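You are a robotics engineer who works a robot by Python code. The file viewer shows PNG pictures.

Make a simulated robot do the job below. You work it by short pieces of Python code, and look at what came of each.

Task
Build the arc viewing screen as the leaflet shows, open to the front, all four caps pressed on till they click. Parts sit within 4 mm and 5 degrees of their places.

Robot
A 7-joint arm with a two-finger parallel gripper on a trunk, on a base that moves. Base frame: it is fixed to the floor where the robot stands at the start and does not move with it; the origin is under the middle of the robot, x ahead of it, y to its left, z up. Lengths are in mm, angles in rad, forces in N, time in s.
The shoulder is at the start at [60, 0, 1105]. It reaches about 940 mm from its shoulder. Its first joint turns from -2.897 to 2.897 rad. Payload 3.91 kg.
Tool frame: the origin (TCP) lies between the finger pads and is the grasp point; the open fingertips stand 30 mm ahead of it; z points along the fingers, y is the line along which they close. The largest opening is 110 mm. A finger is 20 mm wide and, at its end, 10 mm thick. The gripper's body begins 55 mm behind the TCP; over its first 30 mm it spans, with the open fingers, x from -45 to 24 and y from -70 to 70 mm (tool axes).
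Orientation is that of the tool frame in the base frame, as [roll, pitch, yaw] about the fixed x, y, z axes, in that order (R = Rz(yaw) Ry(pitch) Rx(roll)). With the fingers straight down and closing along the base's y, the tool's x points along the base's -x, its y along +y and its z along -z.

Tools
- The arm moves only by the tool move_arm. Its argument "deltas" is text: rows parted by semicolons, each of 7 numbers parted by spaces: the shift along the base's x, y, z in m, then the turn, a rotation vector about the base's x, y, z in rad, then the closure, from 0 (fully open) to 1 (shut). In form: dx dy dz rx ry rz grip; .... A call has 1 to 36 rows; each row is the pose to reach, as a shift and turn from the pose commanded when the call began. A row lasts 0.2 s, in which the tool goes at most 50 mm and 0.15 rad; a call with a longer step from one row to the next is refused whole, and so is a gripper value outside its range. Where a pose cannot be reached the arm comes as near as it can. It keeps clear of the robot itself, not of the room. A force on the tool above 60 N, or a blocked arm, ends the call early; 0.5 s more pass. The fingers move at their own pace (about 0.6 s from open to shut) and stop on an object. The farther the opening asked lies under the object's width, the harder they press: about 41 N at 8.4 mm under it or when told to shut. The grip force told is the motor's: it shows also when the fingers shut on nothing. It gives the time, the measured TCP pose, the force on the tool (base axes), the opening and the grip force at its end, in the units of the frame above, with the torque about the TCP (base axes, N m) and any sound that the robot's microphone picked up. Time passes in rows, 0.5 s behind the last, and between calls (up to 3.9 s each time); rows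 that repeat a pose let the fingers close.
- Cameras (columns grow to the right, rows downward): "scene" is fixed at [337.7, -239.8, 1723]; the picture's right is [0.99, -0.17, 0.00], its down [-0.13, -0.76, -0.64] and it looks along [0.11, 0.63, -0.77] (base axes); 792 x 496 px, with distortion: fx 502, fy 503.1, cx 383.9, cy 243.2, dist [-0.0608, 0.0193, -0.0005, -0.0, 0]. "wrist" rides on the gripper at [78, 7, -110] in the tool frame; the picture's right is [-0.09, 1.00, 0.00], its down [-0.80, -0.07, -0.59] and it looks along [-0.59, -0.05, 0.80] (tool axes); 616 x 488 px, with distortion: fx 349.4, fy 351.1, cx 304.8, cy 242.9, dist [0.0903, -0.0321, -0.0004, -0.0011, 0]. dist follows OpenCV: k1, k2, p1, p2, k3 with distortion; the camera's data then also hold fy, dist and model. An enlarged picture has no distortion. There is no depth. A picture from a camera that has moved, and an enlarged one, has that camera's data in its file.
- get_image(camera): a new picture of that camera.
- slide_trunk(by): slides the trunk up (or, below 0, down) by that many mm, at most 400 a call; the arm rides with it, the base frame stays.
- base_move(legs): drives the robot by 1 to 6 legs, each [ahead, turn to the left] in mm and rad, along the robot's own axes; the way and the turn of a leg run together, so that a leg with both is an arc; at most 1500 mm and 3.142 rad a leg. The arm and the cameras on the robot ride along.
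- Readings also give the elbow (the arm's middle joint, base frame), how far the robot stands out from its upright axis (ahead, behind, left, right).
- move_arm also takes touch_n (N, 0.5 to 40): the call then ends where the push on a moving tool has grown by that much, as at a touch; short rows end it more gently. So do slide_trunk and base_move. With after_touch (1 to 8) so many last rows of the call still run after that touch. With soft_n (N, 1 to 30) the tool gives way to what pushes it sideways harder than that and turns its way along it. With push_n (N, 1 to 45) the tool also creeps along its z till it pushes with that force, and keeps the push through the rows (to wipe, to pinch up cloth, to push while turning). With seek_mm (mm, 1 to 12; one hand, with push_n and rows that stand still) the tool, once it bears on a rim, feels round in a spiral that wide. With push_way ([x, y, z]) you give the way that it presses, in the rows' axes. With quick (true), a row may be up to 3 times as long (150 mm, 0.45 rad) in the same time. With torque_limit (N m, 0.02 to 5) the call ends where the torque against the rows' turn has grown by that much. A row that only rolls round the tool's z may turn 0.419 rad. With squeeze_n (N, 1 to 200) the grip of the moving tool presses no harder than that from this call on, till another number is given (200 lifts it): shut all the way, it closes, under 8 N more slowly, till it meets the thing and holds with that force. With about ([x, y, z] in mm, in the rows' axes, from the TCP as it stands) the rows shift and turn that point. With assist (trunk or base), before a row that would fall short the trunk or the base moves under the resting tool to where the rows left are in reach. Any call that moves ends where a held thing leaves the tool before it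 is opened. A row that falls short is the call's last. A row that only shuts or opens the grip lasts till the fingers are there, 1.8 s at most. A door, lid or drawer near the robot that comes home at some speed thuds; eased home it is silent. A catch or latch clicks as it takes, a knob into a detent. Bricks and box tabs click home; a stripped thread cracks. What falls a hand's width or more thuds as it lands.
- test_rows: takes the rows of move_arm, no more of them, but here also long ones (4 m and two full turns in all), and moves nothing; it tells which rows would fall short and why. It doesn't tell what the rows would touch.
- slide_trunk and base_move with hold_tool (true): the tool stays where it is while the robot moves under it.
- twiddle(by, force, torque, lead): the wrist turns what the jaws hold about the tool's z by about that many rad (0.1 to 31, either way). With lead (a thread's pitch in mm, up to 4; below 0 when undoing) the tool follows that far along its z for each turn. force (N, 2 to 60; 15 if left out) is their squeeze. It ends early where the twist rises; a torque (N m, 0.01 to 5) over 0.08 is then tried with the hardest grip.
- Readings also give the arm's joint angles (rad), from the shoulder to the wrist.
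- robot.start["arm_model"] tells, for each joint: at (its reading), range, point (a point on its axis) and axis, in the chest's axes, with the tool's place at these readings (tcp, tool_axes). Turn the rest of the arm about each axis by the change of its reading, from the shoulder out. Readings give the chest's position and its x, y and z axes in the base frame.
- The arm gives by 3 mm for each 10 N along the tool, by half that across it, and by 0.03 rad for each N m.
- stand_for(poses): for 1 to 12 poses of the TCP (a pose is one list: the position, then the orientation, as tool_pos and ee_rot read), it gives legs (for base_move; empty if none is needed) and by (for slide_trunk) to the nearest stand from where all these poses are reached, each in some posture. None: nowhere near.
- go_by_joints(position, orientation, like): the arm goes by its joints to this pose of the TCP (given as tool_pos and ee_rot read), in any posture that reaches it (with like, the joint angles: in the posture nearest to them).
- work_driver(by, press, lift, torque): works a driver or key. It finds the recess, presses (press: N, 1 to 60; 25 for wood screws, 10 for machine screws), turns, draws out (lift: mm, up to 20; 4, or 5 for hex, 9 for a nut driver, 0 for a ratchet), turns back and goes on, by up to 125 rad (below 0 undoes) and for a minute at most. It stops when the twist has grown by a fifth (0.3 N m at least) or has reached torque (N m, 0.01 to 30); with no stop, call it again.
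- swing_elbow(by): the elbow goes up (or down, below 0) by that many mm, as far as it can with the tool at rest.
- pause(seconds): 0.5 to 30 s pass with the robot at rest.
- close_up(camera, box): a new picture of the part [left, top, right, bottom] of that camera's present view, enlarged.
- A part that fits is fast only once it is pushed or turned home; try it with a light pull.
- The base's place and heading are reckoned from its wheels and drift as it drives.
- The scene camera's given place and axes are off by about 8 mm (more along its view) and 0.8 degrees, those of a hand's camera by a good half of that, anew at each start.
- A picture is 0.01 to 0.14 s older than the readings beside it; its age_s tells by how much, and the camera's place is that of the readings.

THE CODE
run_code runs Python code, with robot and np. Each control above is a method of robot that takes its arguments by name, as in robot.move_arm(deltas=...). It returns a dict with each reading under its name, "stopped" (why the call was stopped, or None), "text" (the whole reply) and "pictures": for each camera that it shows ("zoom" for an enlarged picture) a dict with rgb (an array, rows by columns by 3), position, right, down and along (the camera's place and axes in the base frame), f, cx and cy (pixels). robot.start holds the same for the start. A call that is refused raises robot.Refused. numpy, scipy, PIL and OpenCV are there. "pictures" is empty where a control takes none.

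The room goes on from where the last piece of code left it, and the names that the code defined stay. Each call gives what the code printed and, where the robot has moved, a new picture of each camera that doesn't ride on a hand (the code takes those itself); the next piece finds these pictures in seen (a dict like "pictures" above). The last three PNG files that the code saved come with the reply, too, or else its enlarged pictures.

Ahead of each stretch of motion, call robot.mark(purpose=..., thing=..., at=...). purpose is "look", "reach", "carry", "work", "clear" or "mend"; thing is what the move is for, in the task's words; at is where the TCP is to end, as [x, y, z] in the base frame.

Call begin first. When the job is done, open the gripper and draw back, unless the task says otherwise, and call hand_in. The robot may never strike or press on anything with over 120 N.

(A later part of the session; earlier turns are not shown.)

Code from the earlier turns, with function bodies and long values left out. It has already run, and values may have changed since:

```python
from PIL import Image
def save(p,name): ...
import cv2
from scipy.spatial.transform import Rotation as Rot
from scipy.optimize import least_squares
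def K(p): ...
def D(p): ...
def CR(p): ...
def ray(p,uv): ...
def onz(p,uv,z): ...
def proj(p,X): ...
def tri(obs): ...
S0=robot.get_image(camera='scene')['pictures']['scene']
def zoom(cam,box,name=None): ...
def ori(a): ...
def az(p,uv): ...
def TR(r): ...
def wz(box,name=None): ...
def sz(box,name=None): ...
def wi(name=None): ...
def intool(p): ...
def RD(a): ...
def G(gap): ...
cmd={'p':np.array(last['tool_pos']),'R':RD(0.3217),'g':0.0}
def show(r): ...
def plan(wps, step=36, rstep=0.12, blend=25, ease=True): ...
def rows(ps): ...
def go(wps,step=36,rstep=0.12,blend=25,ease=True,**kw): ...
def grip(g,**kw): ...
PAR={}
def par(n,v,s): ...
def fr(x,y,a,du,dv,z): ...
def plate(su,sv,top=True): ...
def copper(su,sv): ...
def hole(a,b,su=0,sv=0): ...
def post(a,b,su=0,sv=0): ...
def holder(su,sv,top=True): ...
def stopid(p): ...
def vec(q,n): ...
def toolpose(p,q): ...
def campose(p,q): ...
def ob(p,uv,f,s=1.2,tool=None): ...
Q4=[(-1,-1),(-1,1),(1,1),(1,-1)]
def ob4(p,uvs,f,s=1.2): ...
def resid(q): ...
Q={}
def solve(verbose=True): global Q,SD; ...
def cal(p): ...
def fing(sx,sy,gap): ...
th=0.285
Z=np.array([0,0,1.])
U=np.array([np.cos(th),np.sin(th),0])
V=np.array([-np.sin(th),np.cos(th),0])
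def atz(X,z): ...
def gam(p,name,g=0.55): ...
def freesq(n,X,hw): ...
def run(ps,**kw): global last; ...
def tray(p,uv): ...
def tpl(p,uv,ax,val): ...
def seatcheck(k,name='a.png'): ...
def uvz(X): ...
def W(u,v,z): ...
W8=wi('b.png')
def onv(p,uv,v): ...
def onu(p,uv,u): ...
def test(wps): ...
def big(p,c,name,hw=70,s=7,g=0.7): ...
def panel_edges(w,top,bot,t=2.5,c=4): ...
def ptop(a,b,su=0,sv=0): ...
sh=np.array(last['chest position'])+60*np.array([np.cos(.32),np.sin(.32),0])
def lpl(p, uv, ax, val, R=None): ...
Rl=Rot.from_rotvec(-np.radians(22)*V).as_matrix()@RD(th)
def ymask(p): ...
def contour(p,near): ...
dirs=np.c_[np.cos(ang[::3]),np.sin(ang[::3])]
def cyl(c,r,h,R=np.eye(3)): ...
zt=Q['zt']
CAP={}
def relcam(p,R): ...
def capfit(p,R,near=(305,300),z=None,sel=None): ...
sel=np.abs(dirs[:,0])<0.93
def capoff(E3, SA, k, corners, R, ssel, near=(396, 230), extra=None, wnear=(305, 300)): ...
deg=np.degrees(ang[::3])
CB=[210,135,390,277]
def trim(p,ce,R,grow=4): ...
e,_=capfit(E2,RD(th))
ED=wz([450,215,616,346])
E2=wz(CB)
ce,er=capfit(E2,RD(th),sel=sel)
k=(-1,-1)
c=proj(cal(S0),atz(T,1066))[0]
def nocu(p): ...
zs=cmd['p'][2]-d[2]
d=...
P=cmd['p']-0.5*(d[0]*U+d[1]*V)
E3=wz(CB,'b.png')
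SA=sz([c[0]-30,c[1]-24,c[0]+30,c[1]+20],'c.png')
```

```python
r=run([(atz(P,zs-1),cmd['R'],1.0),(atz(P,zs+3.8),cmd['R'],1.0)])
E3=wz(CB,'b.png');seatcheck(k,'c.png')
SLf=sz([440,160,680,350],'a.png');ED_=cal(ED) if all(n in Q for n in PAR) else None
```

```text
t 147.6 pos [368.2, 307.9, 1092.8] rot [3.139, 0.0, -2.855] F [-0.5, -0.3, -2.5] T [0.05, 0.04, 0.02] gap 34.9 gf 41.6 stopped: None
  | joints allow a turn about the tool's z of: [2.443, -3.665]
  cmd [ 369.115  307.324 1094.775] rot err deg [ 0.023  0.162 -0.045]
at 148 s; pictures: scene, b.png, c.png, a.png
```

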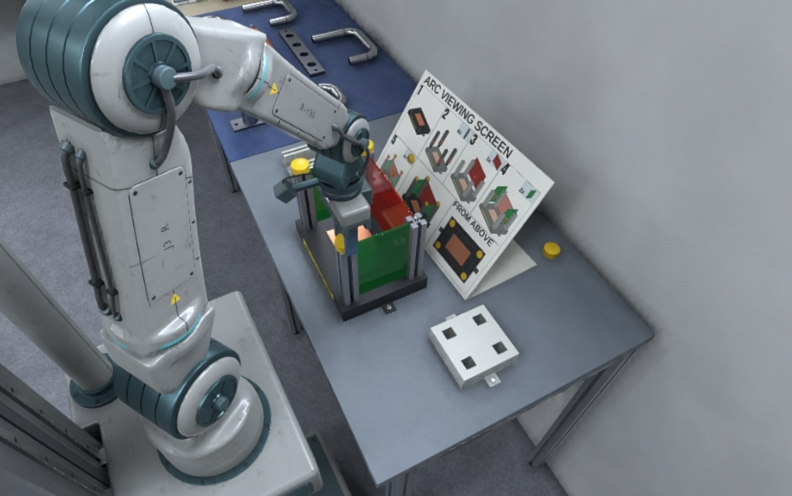

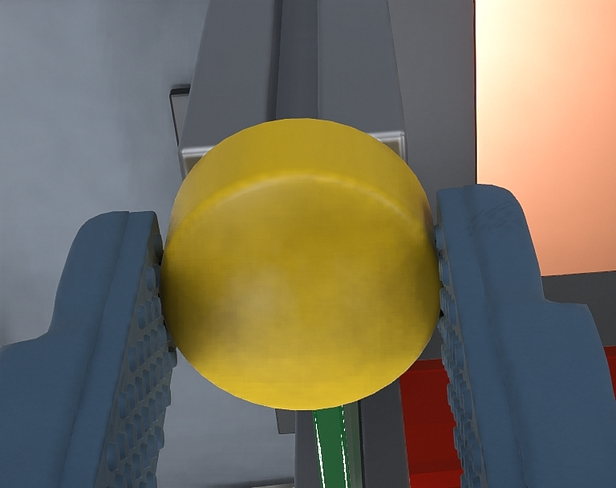

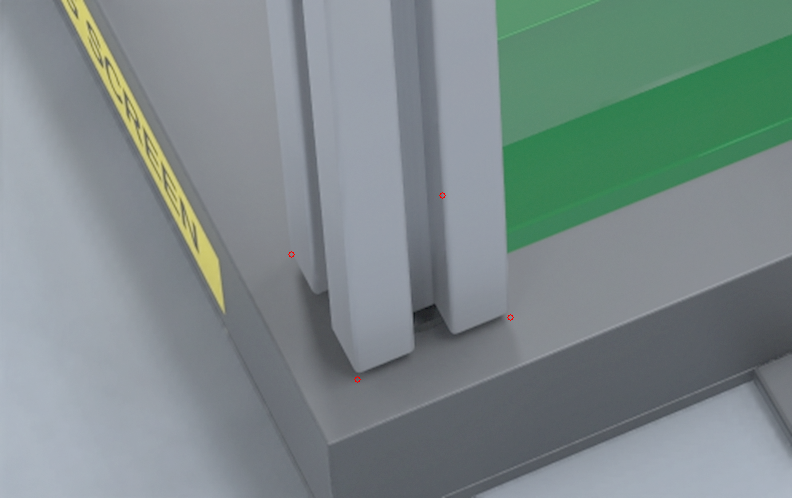

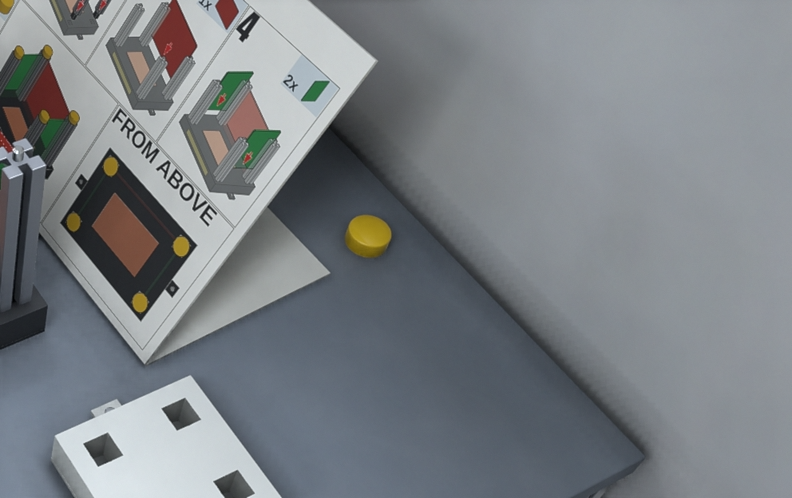

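```python
cL=cal(SLf);a=onz(cL,(145,363),zt+2);b=onz(cL,(330,273),zt+1);n_=np.cross(b-a,Z);o,d_=ray(cL,(377,61));TRc=o+d_*((a-o)@n_)/(d_@n_)
BLc=onz(cal(S0),(369,177),zt+2)
print(uvz(a),uvz(b),uvz(TRc),uvz(BLc),'far edge',uvz(onz(cL,(646,457),zt)),uvz(onz(cL,(440,238),zt)))
cw8=dict(W8);stopid(W8)
for n in PAR: Q.setdefault(n,PAR[n][0])
print('wall',[uvz(onz(cal(W8),q,0)) for q in [(2,163),(180,151)]])
kD=contour(ED,(300,330));cD=cal(ED);dd=dirs[(deg>215)&(deg<345)]
s=least_squares(lambda x:(proj(cD,cyl(np.array([x[0],x[1],zt-1]),18,16))@dd.T).max(0)-(kD@dd.T).max(0),CAP['D'][:2]);print('D by wrist',uvz(atz(s.x,0)),uvz(CAP['D']))
from scipy.spatial import cKDTree
g=np.linspace(0,1,80);LF=cKDTree(np.array([a+s*(TRc-a)+t*(BLc-a) for s in g for t in g]))
def box(x,y,z,n=7): return np.array([[i,j,k] for i in np.linspace(*x,n) for j in np.linspace(*y,n) for k in np.linspace(*z,n)])
HAND=dict(fing=box((-10,10),(-48,48),(-55,30)),body=box((-45,27),(-75,75),(-135,-55)),cam=box((60,116),(-19,37),(-150,-92)))
def clear(p,R):
    out={}
    for n,pts in HAND.items():
        w=p+pts@R.T;out[n]=(LF.query(w)[0].min(),975-(w@U).max(),w[:,2].min()-zt)
    w=p-205*R[:,2];dv=w-sh;L=np.linalg.norm(dv);e=dv/L;up=Z-e*e[2];up/=np.linalg.norm(up);x=(382**2-352**2+L*L)/(2*L);el=sh+e*x+up*np.sqrt(max(382**2-x*x,0))
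    out['arm']=(LF.query(np.linspace(w,el,30))[0].min()-50,L,0);return out
def RT(az,tilt):
    R0=RD(th+np.radians(az));return Rot.from_rotvec(-np.radians(tilt)*R0[:,1]).as_matrix()@R0
def graspD(R,h=3):
    corner=R@np.array([10,0,30.]);f=atz(R[:,2],0);f/=np.linalg.norm(f)
    return atz(CAP['D'],zt+h)-2*f-corner
for az_,t in [(50,30),(60,30),(70,30),(55,35),(65,35)]:
    R=RT(az_,t);X=graspD(R);print(az_,t,uvz(X),{k:np.round(v) for k,v in clear(X,R).items()})
```

```text
[660.495 104.578 862.162] [851.378 113.617 861.162] [ 811.122  111.71  1122.216] [640.43  527.671 862.162] far edge [ 958.728 -135.09   860.162] [962.266 103.19  860.162]
wall [array([  972.805, -1066.035,     0.   ]), array([ 970.941, -475.116,    0.   ])]
D by wrist [899.991 127.582   0.   ] [900.656 128.047 860.162]
50 30 [895.295 121.659 894.143] {'fing': array([114.,  28.,   3.]), 'body': array([36., 15., 68.]), 'cam': array([ 74., 128.,  56.]), 'arm': array([ 20., 689.,   0.])}
60 30 [896.486 120.825 894.143] {'fing': array([115.,  25.,   3.]), 'body': array([45.,  8., 68.]), 'cam': array([ 97., 111.,  56.]), 'arm': array([ 31., 704.,   0.])}
70 30 [897.803 120.21  894.143] {'fing': array([118.,  24.,   3.]), 'body': array([50.,  3., 68.]), 'cam': array([119.,  93.,  56.]), 'arm': array([ 39., 721.,   0.])}
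55 35 [894.337 119.024 893.473] {'fing': array([113.,  27.,   3.]), 'body': array([41., 16., 63.]), 'cam': array([ 93., 124.,  42.]), 'arm': array([ 39., 687.,   0.])}
65 35 [896.    118.064 893.473] {'fing': array([116.,  25.,   3.]), 'body': array([46.,  9., 63.]), 'cam': array([117., 105.,  42.]), 'arm': array([ 50., 706.,   0.])}
at 148 s; pictures: none, as the robot has not moved
```

```python
RDd=RT(52,36);X=graspD(RDd,6.5);ax=RDd[:,2]
wp_in=[(atz(P,1140),),(W(640,50,1100),RT(26,14)),(X-115*ax-12*V,RDd,G(58)),(X-45*ax,),(X,)]
ps=plan(wp_in,step=32,blend=34);print(len(ps))
def worst(ps):
    cs=[clear(p,R) for p,R,g in ps];print({k:np.round(np.min([c[k] for c in cs],0)) for k in cs[0]},'max reach',max(c['arm'][1] for c in cs))
worst(ps);print(robot.test_rows(deltas=rows(ps))['text'])
T=hole(1,-1)(Q)
test(wp_in+[(X-115*ax-12*V,),(W(640,70,1140),),(atz(T,1140),),(atz(T,1085),)])
```

```text
22
{'fing': array([11., 28.,  6.]), 'body': array([ 4., 20., 65.]), 'cam': array([ 86., 130.,  43.]), 'arm': array([ 37., 378.,   0.])} max reach 679.4505943357266
every row is in reach
every row is in reach
at 148 s; pictures: scene
```

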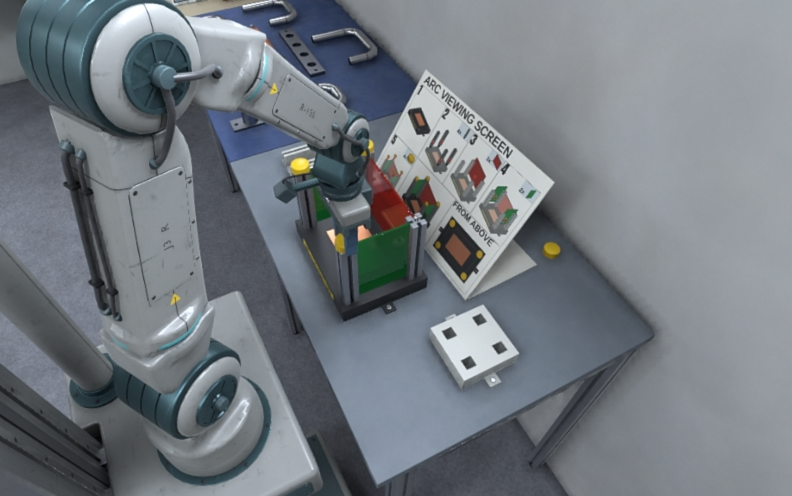

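```python
wp_in=[(atz(P,1140),),(W(650,20,1085),RT(28,16)),(W(838,22,962),RDd,G(58)),(X-38*ax,),(X,)]
ps=plan(wp_in,step=30,blend=34);print(len(ps));worst(ps);print(robot.test_rows(deltas=rows(ps))['text'])
for p,R,g in ps[-12:]: print(np.round(uvz(p)),{k:round(v[0]) for k,v in clear(p,R).items()})
```

```text
24
{'fing': array([38., 28.,  6.]), 'body': array([14., 20., 65.]), 'cam': array([ 86., 130.,  43.]), 'arm': array([ 37., 378.,   0.])} max reach 679.4505943357266
every row is in reach
[ 692.   20. 1058.] {'fing': 77, 'body': 115, 'cam': 214, 'arm': 206}
[ 717.   21. 1041.] {'fing': 54, 'body': 95, 'cam': 192, 'arm': 187}
[ 741.   21. 1025.] {'fing': 38, 'body': 75, 'cam': 172, 'arm': 171}
[ 766.   21. 1009.] {'fing': 39, 'body': 58, 'cam': 156, 'arm': 157}
[791.  22. 993.] {'fing': 52, 'body': 41, 'cam': 145, 'arm': 147}
[816.  22. 976.] {'fing': 66, 'body': 34, 'cam': 141, 'arm': 140}
[837.  30. 962.] {'fing': 74, 'body': 35, 'cam': 136, 'arm': 131}
[852.  49. 950.] {'fing': 71, 'body': 30, 'cam': 119, 'arm': 109}
[865.  74. 939.] {'fing': 72, 'body': 19, 'cam': 100, 'arm': 82}
[878.  97. 927.] {'fing': 83, 'body': 14, 'cam': 88, 'arm': 59}
[889. 113. 906.] {'fing': 102, 'body': 30, 'cam': 86, 'arm': 43}
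[894. 119. 897.] {'fing': 111, 'body': 37, 'cam': 86, 'arm': 37}
at 148 s; pictures: scene
```

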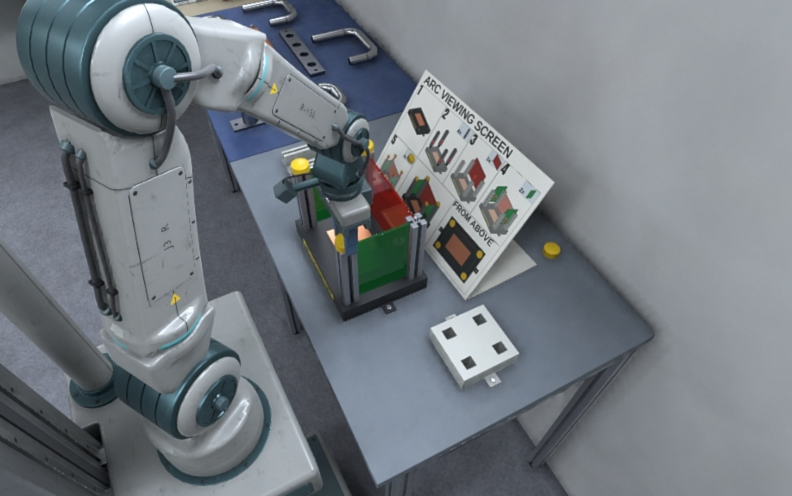

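```python
fD=atz(ax,0);fD/=np.linalg.norm(fD)
wp_in=[(atz(P,1140),),(W(650,15,1080),RT(28,16)),(W(848,18,942),RDd,G(58)),(X-32*fD+12*Z+2*U,),(X,)]
ps=plan(wp_in,step=28,blend=34);worst(ps)
assert min(min(v[0] for v in clear(p,R).values()) for p,R,g in ps)>22
robot.mark(purpose='clear',thing='cap',at=list(atz(P,1135)))
r=run([(atz(P,zs-1),cmd['R'],1.0),(atz(P,zs-1),cmd['R'],G(58))])
robot.mark(purpose='reach',thing='cap',at=list(X))
r=go(wp_in,step=28,blend=34)
print(uvz(np.array(r['elbow'])),r['joint angles'])
W15=wi('a.png');E2=wz([210,120,390,262],'b.png');Rl=RDd;e,_=capfit(E2,Rl,near=(305,250));print(e,_,'want',uvz(atz(CAP['D'],zt)-graspD(RDd,3)))
SW=sz([440,160,680,350],'c.png')
```

```text
{'fing': array([41., 28.,  6.]), 'body': array([21., 20., 65.]), 'cam': array([ 86., 130.,  43.]), 'arm': array([ 37., 377.,   0.])} max reach 679.4505943357266
Traceback (most recent call last):
  File "code83", line 5, in <module>
    assert min(min(v[0] for v in clear(p,R).values()) for p,R,g in ps)>22
           ^^^^^^^^^^^^^^^^^^^^^^^^^^^^^^^^^^^^^^^^^^^^^^^^^^^^^^^^^^^^^^
AssertionError
at 148 s; pictures: none, as the robot has not moved
```

```python
wp_in=[(atz(P,1140),),(W(650,15,1080),RT(28,16)),(W(854,18,940),RDd,G(58)),(X-32*fD+10*Z+6*U,),(X,)]
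ps=plan(wp_in,step=8,blend=34);worst(ps)
assert min(min(v[0] for v in clear(p,R).values()) for p,R,g in ps)>22
robot.mark(purpose='clear',thing='cap',at=list(atz(P,1135)))
r=run([(atz(P,zs-1),cmd['R'],1.0),(atz(P,zs-1),cmd['R'],G(58))])
robot.mark(purpose='reach',thing='cap',at=list(X))
r=go(wp_in,step=28,blend=34)
print(uvz(np.array(r['elbow'])),r['joint angles'])
W15=wi('a.png');E2=wz([210,120,390,262],'b.png');Rl=RDd;e,_=capfit(E2,Rl,near=(305,250));print(e,_,'want',uvz(atz(CAP['D'],zt)-graspD(RDd,3)))
SW=sz([440,160,680,350],'c.png')
```

```text
{'fing': array([40., 28.,  6.]), 'body': array([25., 20., 65.]), 'cam': array([ 86., 130.,  43.]), 'arm': array([ 37., 374.,   0.])} max reach 679.4505943357266
t 148.2 pos [369.2, 308.2, 1090.2] rot [3.139, 0.0, -2.856] F [0.1, -0.2, 0.0] T [0.01, 0.0, 0.0] gap 57.9 gf 0.0 stopped: None
  | joints allow a turn about the tool's z of: [2.618, -3.665]
  cmd [ 369.115  307.324 1089.975] rot err deg [ 0.023  0.162 -0.103]
t 153.9 pos [825.2, 363.1, 894.9] rot [-3.136, 0.626, -1.947] F [-0.2, 0.8, 0.4] T [0.0, 0.01, -0.01] gap 57.9 gf 0.0 stopped: None
  | joints allow a turn about the tool's z of: [4.538, -2.269]
  cmd [824.06  365.381 896.811] rot err deg [-0.219 -0.192 -0.072]
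[ 522.558  -28.886 1239.5  ] [0.155, 1.276, 0.318, 0.979, 0.393, 0.569, -1.285]
[  8.599  12.433 -37.508] 0.8422553335258792 want [  7.107   9.096 -33.148]
at 154 s; pictures: scene, a.png, b.png, c.png
```

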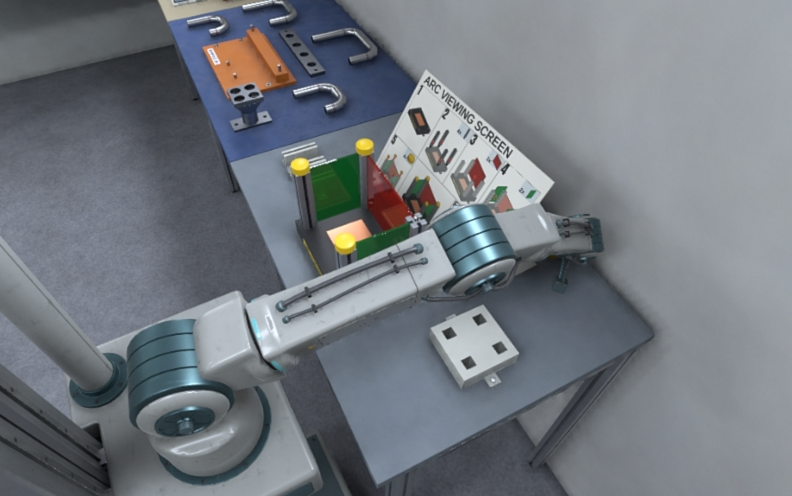

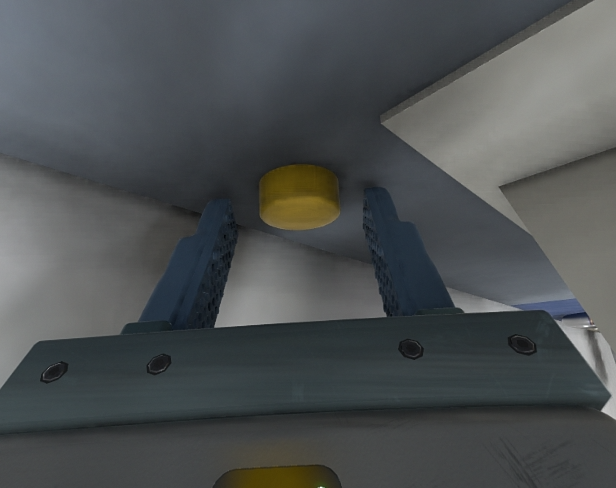

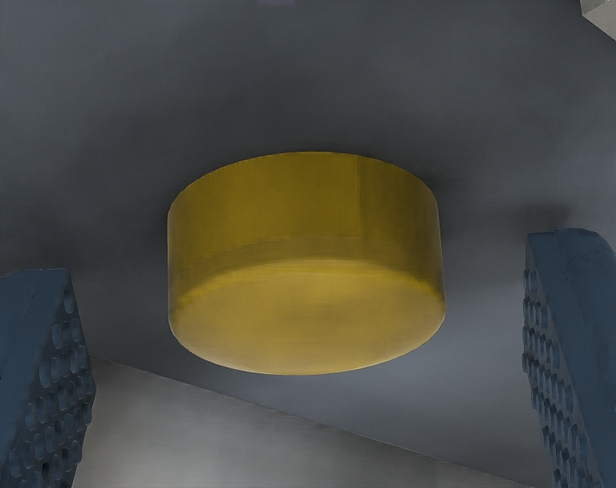

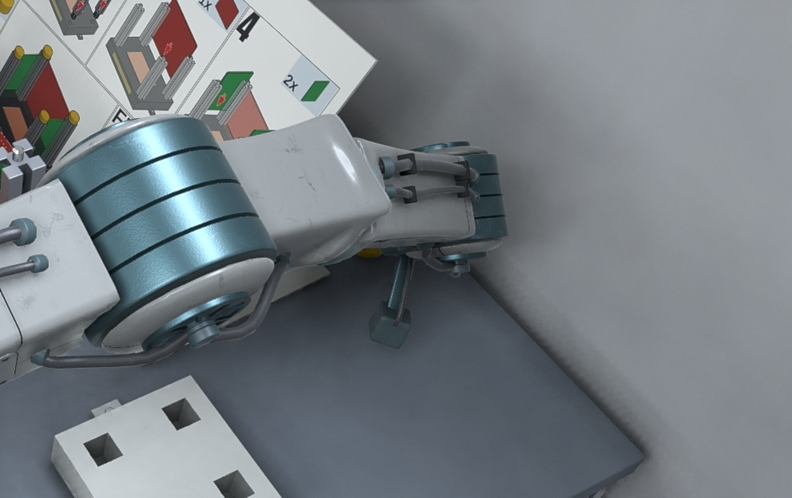

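```python
X=X+1.3*U+2.6*V-2.2*Z
r=run([(X,cmd['R'],G(54)),(X,cmd['R'],G(46)),(X,cmd['R'],1.0)])
CD=[210,120,390,262]
E2=wz(CD,'b.png');ce,er=capfit(E2,RDd,near=(305,270),sel=sel);print(ce,er)
def capfit_t(p,R,near):
    c=relcam(p,R);k=contour(p,near);dd=dirs[sel]
    f=lambda x:(proj(c,cyl(x[:3],17.9,16,Rot.from_rotvec([x[3],x[4],0]).as_matrix()))@dd.T).max(0)-(k@dd.T).max(0)
    s=least_squares(f,[7,9,-35.,0,0],loss='soft_l1');return s.x[:3],np.degrees(s.x[3:]),np.sqrt((s.fun**2).mean())
print(capfit_t(E2,RDd,(305,270)))
```

```text
t 155.5 pos [825.9, 365.3, 892.5] rot [-3.138, 0.626, -1.947] F [-0.6, 0.1, 0.1] T [0.01, 0.03, 0.0] gap 34.7 gf 41.2 stopped: None
  | mean force: [0.17, -0.02, 0.28]
  | joints allow a turn about the tool's z of: [4.538, -2.269]
  cmd [824.577 368.241 894.611] rot err deg [-0.185 -0.106 -0.005]
[  8.243  10.752 -34.814] 2.690003947697034
(array([  8.568,  11.66 , -35.289]), array([1.776, 0.676]), np.float64(2.189572419620521))
at 156 s; pictures: scene, b.png
```

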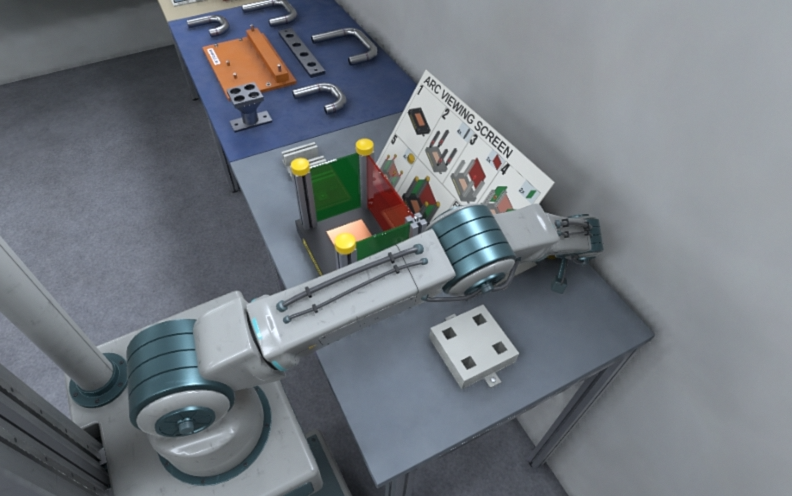

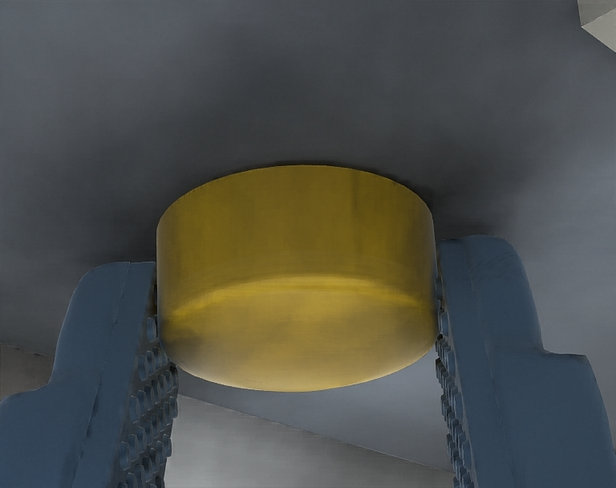

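```python
az2=18;R2=RT(az2,36);ce2=Rot.from_euler('z',np.radians(az2-52)).apply(ce)
k=(1,-1);T=hole(*k)(Q);H=T-ce2[0]*U-ce2[1]*V+0.7*U-1.0*V;zs=1055.5-ce[2]
wp=[(X-26*fD+18*Z+7*U,),(W(854,18,942),),(W(690,15,1095),RT(40,36)),(atz(H,1140)-45*V+20*U,R2),(atz(H,1134),),(atz(H,zs+22),)]
ps=plan(wp,step=8,blend=34);worst(ps);assert min(min(v[0] for v in clear(p,R).values()) for p,R,g in ps)>20
ps=plan(wp,step=26,blend=34);t_=robot.test_rows(deltas=rows(ps))['text'];print(t_);assert 'every' in t_
robot.mark(purpose='carry',thing='cap',at=list(atz(H,zs)))
r=run(ps);print(r['joint angles'])
W16=wi('a.png');CD=[185,75,415,257];E3=wz(CD,'b.png');c=proj(cal(S0),atz(T,1066))[0];SA=sz([c[0]-30,c[1]-24,c[0]+30,c[1]+20],'c.png')
```

```text
{'fing': array([40., 28.,  7.]), 'body': array([23., 20., 66.]), 'cam': array([ 86., 130.,  43.]), 'arm': array([ 38., 357.,   0.])} max reach 679.4534882766633
every row is in reach
t 160.8 pos [492.5, 339.0, 1109.0] rot [-3.141, 0.623, -2.538] F [-1.4, 0.1, 0.3] T [0.01, -0.03, 0.02] gap 34.7 gf 41.3 stopped: None
  | joints allow a turn about the tool's z of: [4.189, -4.538]
  cmd [ 491.756  339.371 1112.314] rot err deg [-0.195  0.236  0.234]
[-0.798, 0.173, -0.426, 2.337, -0.021, 0.024, 0.14]
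at 161 s; pictures: scene, a.png, b.png, c.png
```

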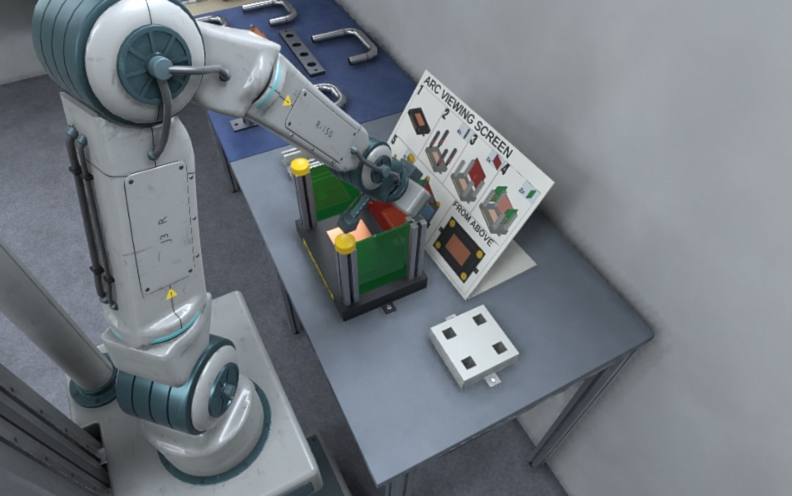

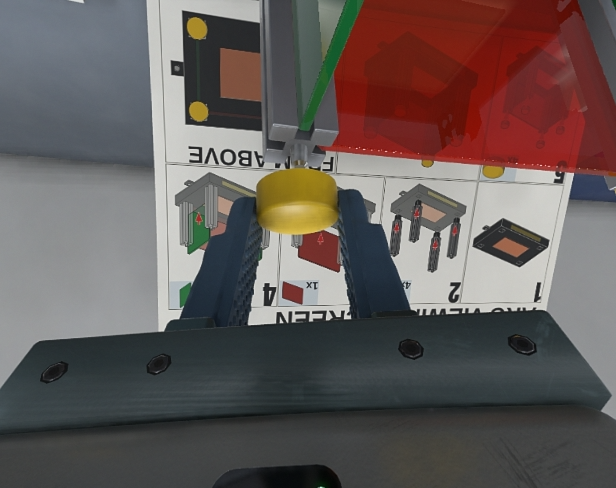

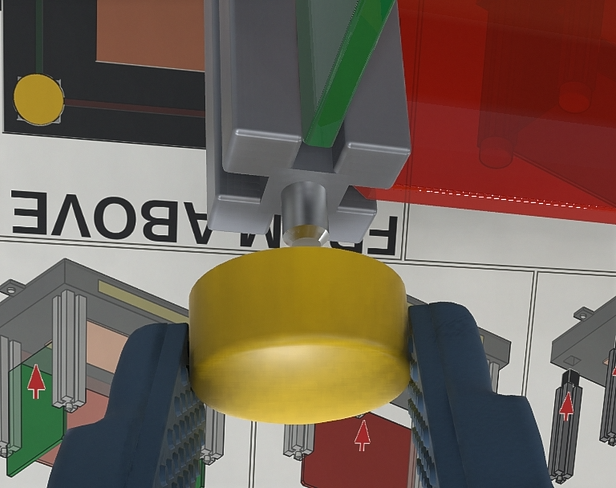

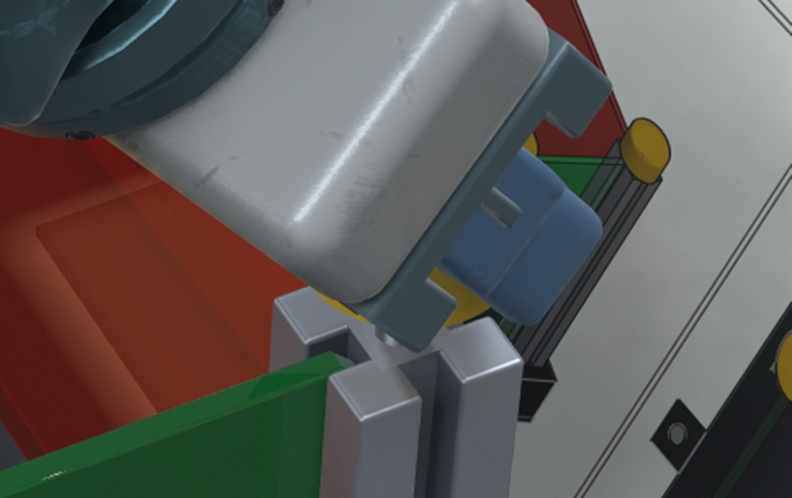

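```python
def capoff2(E3,SA,k,corners,R,rim):
    cw=relcam(E3,R);cs=cal(SA);kw_=contour(trim(E3,ce2,R,5),(300,330));dw=dirs[np.abs(dirs[:,0])<0.8]
    def f(x):
        t=x[:3];c=x[3:6]
        a=(proj(cw,cyl(c,x[6],x[7]))@dw.T).max(0)-(kw_@dw.T).max(0)
        b=[(np.linalg.norm((uvz(onz(cs,q,t[2]+c[2]+.4))-t-c)[:2])-(x[6]-.2))/0.3 for q in rim]
        e=np.concatenate([proj(cw,uvz(ptop(*k,*sg)(Q))-t)[0]-uv for sg,uv in corners.items()])/1.5
        return np.r_[a/2,b,e,(t-uvz(stopid(E3)[1]))/1.2,(x[6]-17.95)/.1,(x[7]-16.1)/.2]
    s=least_squares(f,np.r_[uvz(cmd['p']),ce2,18,16]);x=s.x
    for n in PAR: Q.setdefault(n,PAR[n][0])
    d=x[:3]+x[3:6]-uvz(atz(hole(*k)(Q),Q['pz']+Q['Pz']-Q['Hz']));print('tcp',x[:3],'cap rel',x[3:],'offset',d,'rms',np.sqrt((s.fun**2).mean()));return d
cor={(-1,-1):(234,128),(-1,1):(410,149),(1,-1):(207,232),(1,1):(368,242)}
print(ce2);capoff2(E3,SA,k,cor,R2,[])
d=capoff2(E3,SA,k,cor,R2,[(313,290),(340,311),(360,320),(448,326),(475,316),(490,305)])
a,ia=big(SA,(400,310),'',hw=110,s=5);Image.fromarray(a).save('a.png');print(ia)
```

```text
[ 12.846   4.304 -34.814]
tcp [ 569.365  187.044 1109.458] cap rel [ 11.132   3.724 -33.878  17.949  16.106] offset [ 1.015 -1.956 20.092] rms 0.927605876416643
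tcp [ 568.815  186.891 1109.799] cap rel [  9.942   3.413 -33.244  17.894  15.96 ] offset [-0.725 -2.42  21.067] rms 0.8977586552710463
(290, 200, 5)
at 161 s; pictures: a.png
```

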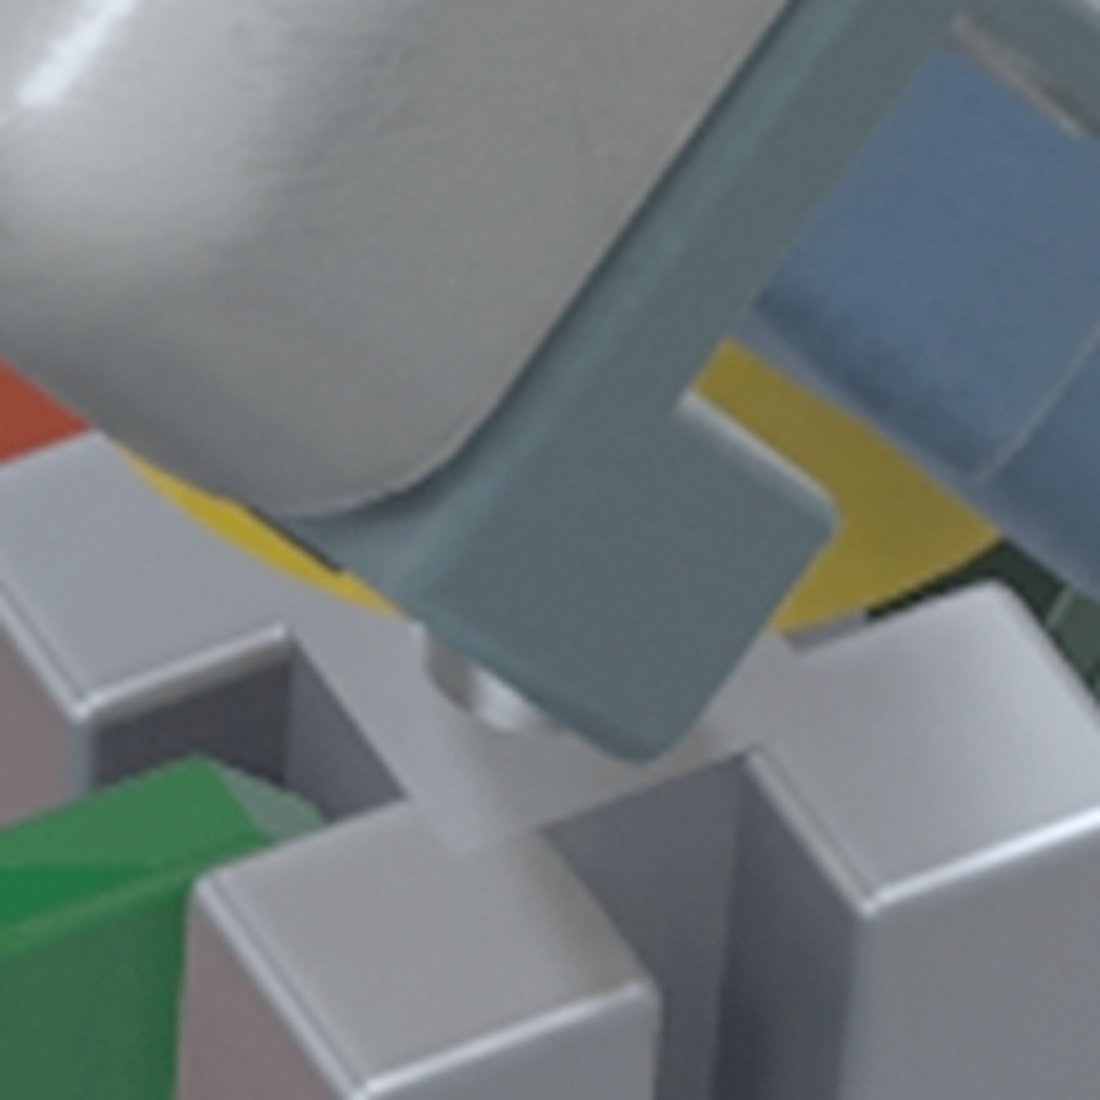

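```python
d=capoff2(E3,SA,k,cor,R2,[(314.6,291.2),(337.6,309.2),(366.6,321.8),(445.6,325.8),(465.6,320.4),(489.6,306.6)])
lean=uvz((onz(cal(SA),(361,420),1055.5)+onz(cal(SA),(274,301),1055.5)+onz(cal(SA),(523,363),1055.5))/3-(ptop(1,-1,-1,-1)(Q)+ptop(1,-1,-1,1)(Q)+ptop(1,-1,1,-1)(Q))/3);print('lean',lean)
assert np.linalg.norm(d[:2])<3.5 and np.linalg.norm(lean)<1.5
d[:2]-=lean[:2]
P=cmd['p']-0.9*(d[0]*U+d[1]*V);zs=cmd['p'][2]-d[2];print(zs)
r=go([(atz(P,zs+16),),(atz(P,zs-3),)],step=2.5,blend=1,touch_n=6)
E3=wz(CD,'b.png');SA=sz([c[0]-30,c[1]-24,c[0]+30,c[1]+20],'c.png')
```

```text
tcp [ 568.849  186.903 1109.782] cap rel [ 10.056   3.446 -33.302  17.903  15.97 ] offset [-0.577 -2.375 20.992] rms 0.8874642688631663
lean [ 0.044 -0.584  0.012]
1091.322097065372
t 163.4 pos [493.5, 341.6, 1089.4] rot [-3.138, 0.627, -2.536] F [-1.1, -0.1, 2.6] T [0.0, -0.05, 0.03] gap 34.7 gf 40.6 stopped: None
  | joints allow a turn about the tool's z of: [4.189, -4.712]
  | heard: snap
  cmd [ 491.839  341.075 1088.322] rot err deg [-0.18  -0.032  0.248]
at 163 s; pictures: scene, b.png, c.png
```

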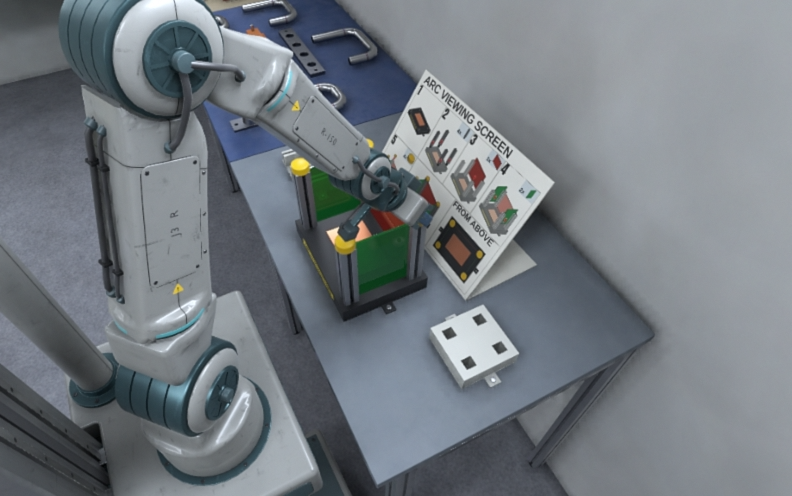

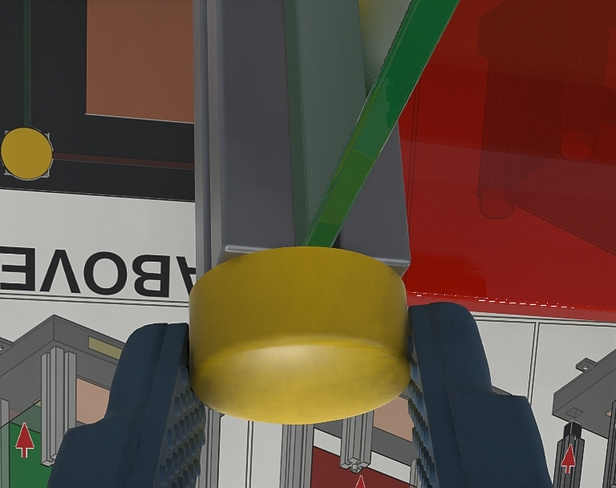

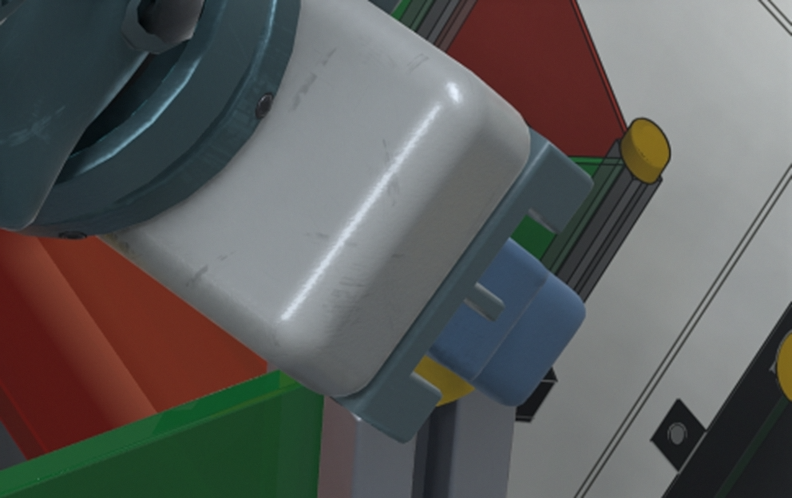

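```python
zs=1089.3
robot.mark(purpose='work',thing='cap',at=list(atz(P,zs)))
r=run([(atz(P,zs-2.5),cmd['R'],1.0),(atz(P,zs-4.5),cmd['R'],1.0)])
r=run([(atz(P,zs-1),cmd['R'],1.0),(atz(P,zs+3.8),cmd['R'],1.0)])
E3=wz(CD,'b.png');seatcheck(k,'c.png')
```

```text
t 164.0 pos [493.1, 341.4, 1089.4] rot [-3.139, 0.63, -2.537] F [0.6, -0.7, 10.3] T [0.01, -0.05, -0.02] gap 34.7 gf 40.6 stopped: None
  | joints allow a turn about the tool's z of: [4.189, -4.712]
  cmd [ 491.839  341.075 1084.8  ] rot err deg [-0.044 -0.147  0.224]
t 164.7 pos [490.9, 340.9, 1092.0] rot [-3.135, 0.624, -2.534] F [0.3, 0.4, -2.4] T [0.0, -0.12, 0.0] gap 34.7 gf 41.1 stopped: None
  | joints allow a turn about the tool's z of: [4.189, -4.712]
  cmd [ 491.839  341.075 1093.1  ] rot err deg [-0.392  0.03   0.262]
at 165 s; pictures: scene, b.png, c.png
```

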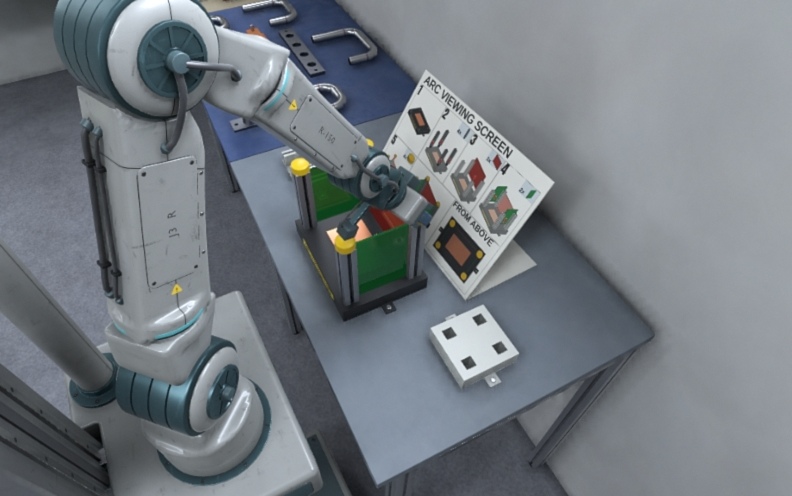

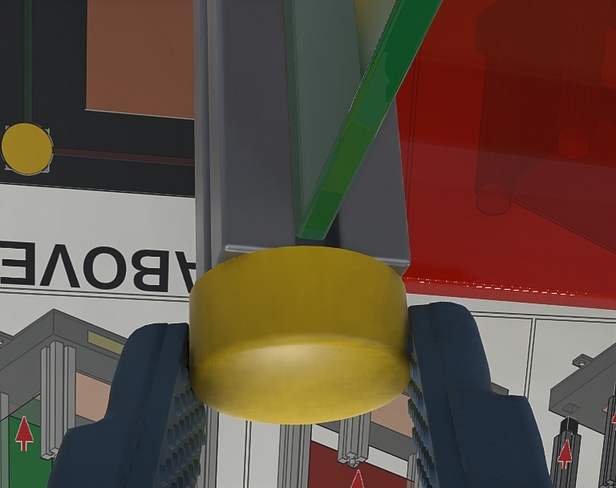

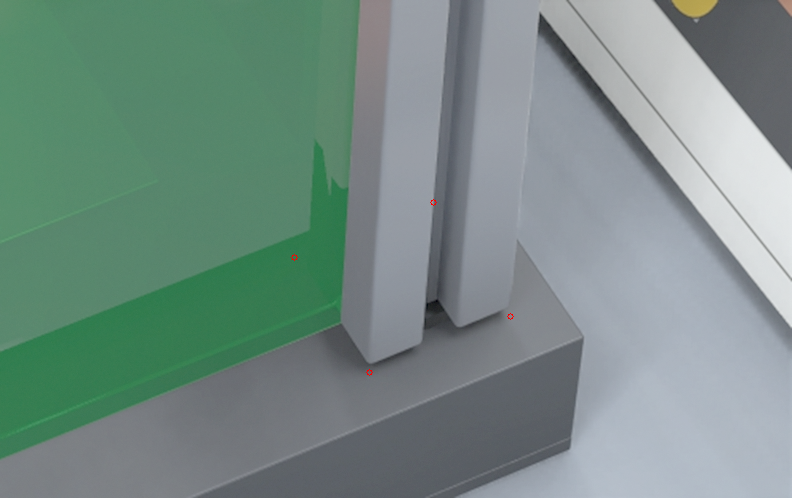

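```python
robot.mark(purpose='clear',thing='cap',at=list(atz(P,1265)))
r=run([(atz(P,zs-1.5),cmd['R'],1.0),(atz(P,zs-1.5),cmd['R'],G(58))])
r=go([(atz(P,1140),),(atz(P,1265),RT(10,20),0.0)],step=30)
SF=sz([275,125,455,330],'a.png');WF=wi('b.png')
ims=[];tops=[]
for k in Q4:
    seatcheck(k,'t.png');ims.append(np.array(Image.open('t.png'))[200:440,250:560])
    c=proj(cal(S0),atz(hole(*k)(Q),1063))[0];p=sz([c[0]-30,c[1]-22,c[0]+30,c[1]+22]);im=p['rgb'].copy()
    h=cv2.convexHull(proj(cal(p),cyl(atz(hole(*k)(Q),1055.5),18,16)).round().astype(np.int32));cv2.polylines(im,[h],True,(255,0,255),1);tops.append(im[130:370,240:550])
Image.fromarray(np.vstack([np.hstack(tops),np.hstack(ims)])).save('c.png');import os;os.remove('t.png')
```

```text
t 165.4 pos [491.2, 340.3, 1087.0] rot [-3.137, 0.625, -2.544] F [-1.1, 0.2, -0.4] T [0.02, 0.04, -0.01] gap 57.8 gf 0.0 stopped: None
  | joints allow a turn about the tool's z of: [4.189, -4.712]
  cmd [ 491.839  341.075 1087.8  ] rot err deg [-0.283  0.037 -0.244]
t 167.4 pos [491.1, 339.6, 1263.9] rot [-3.139, 0.35, -2.684] F [-0.5, 0.4, -0.3] T [0.02, -0.03, -0.02] gap 109.7 gf 0.1 stopped: None
  | joints allow a turn about the tool's z of: [2.618, -3.316]
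  cmd [ 491.839  341.075 1265.   ] rot err deg [-0.101 -0.11  -0.162]
at 167 s; pictures: scene, a.png, b.png, c.png
```

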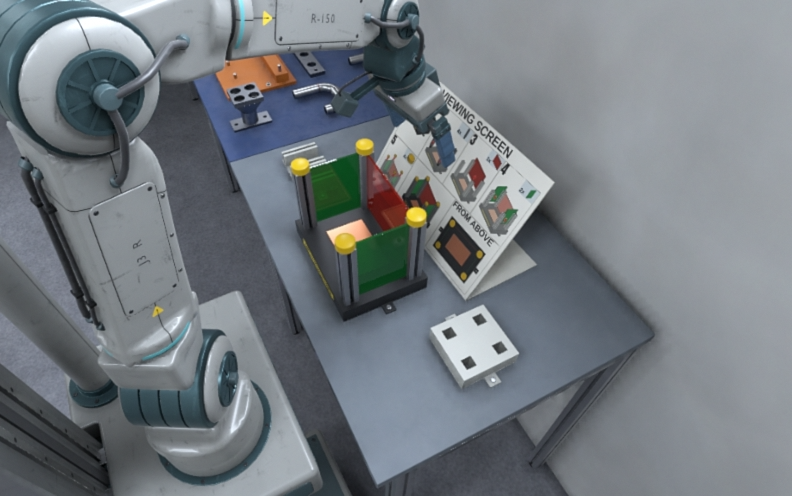

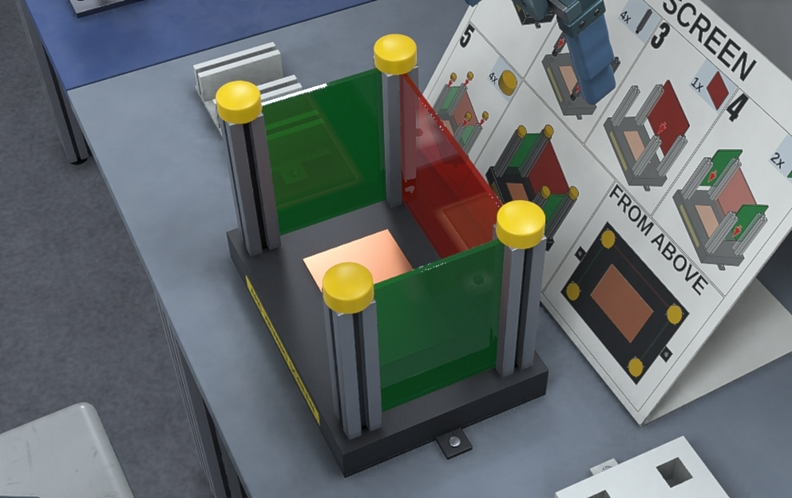

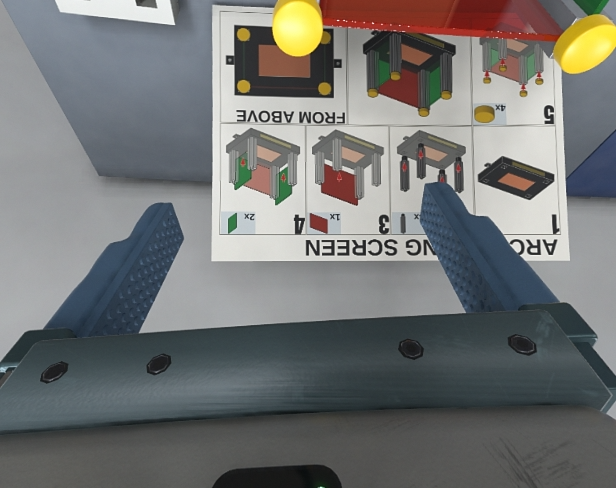

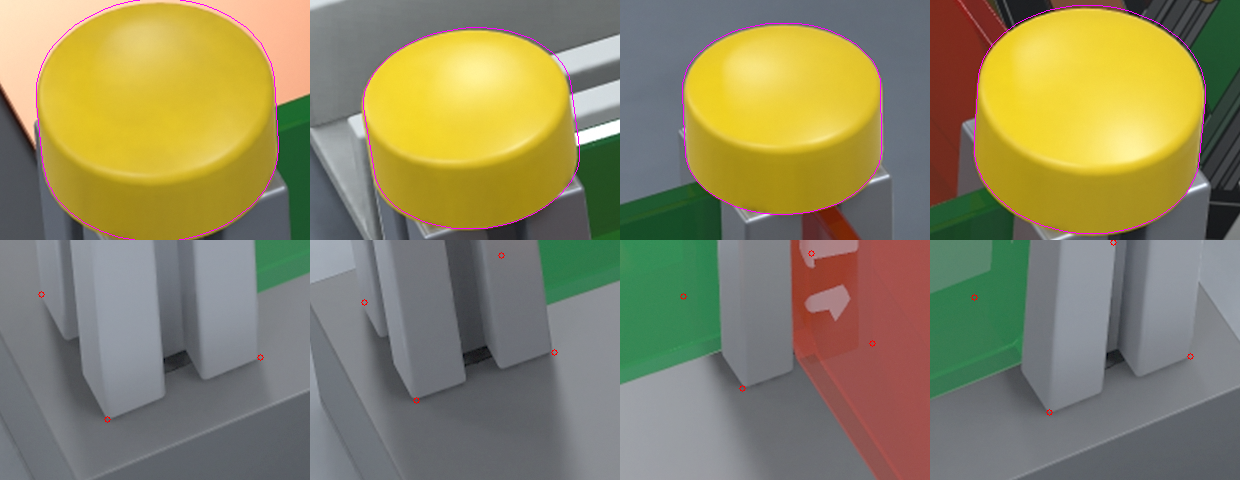

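Request:
hand_in()

```text
Handed in.
```

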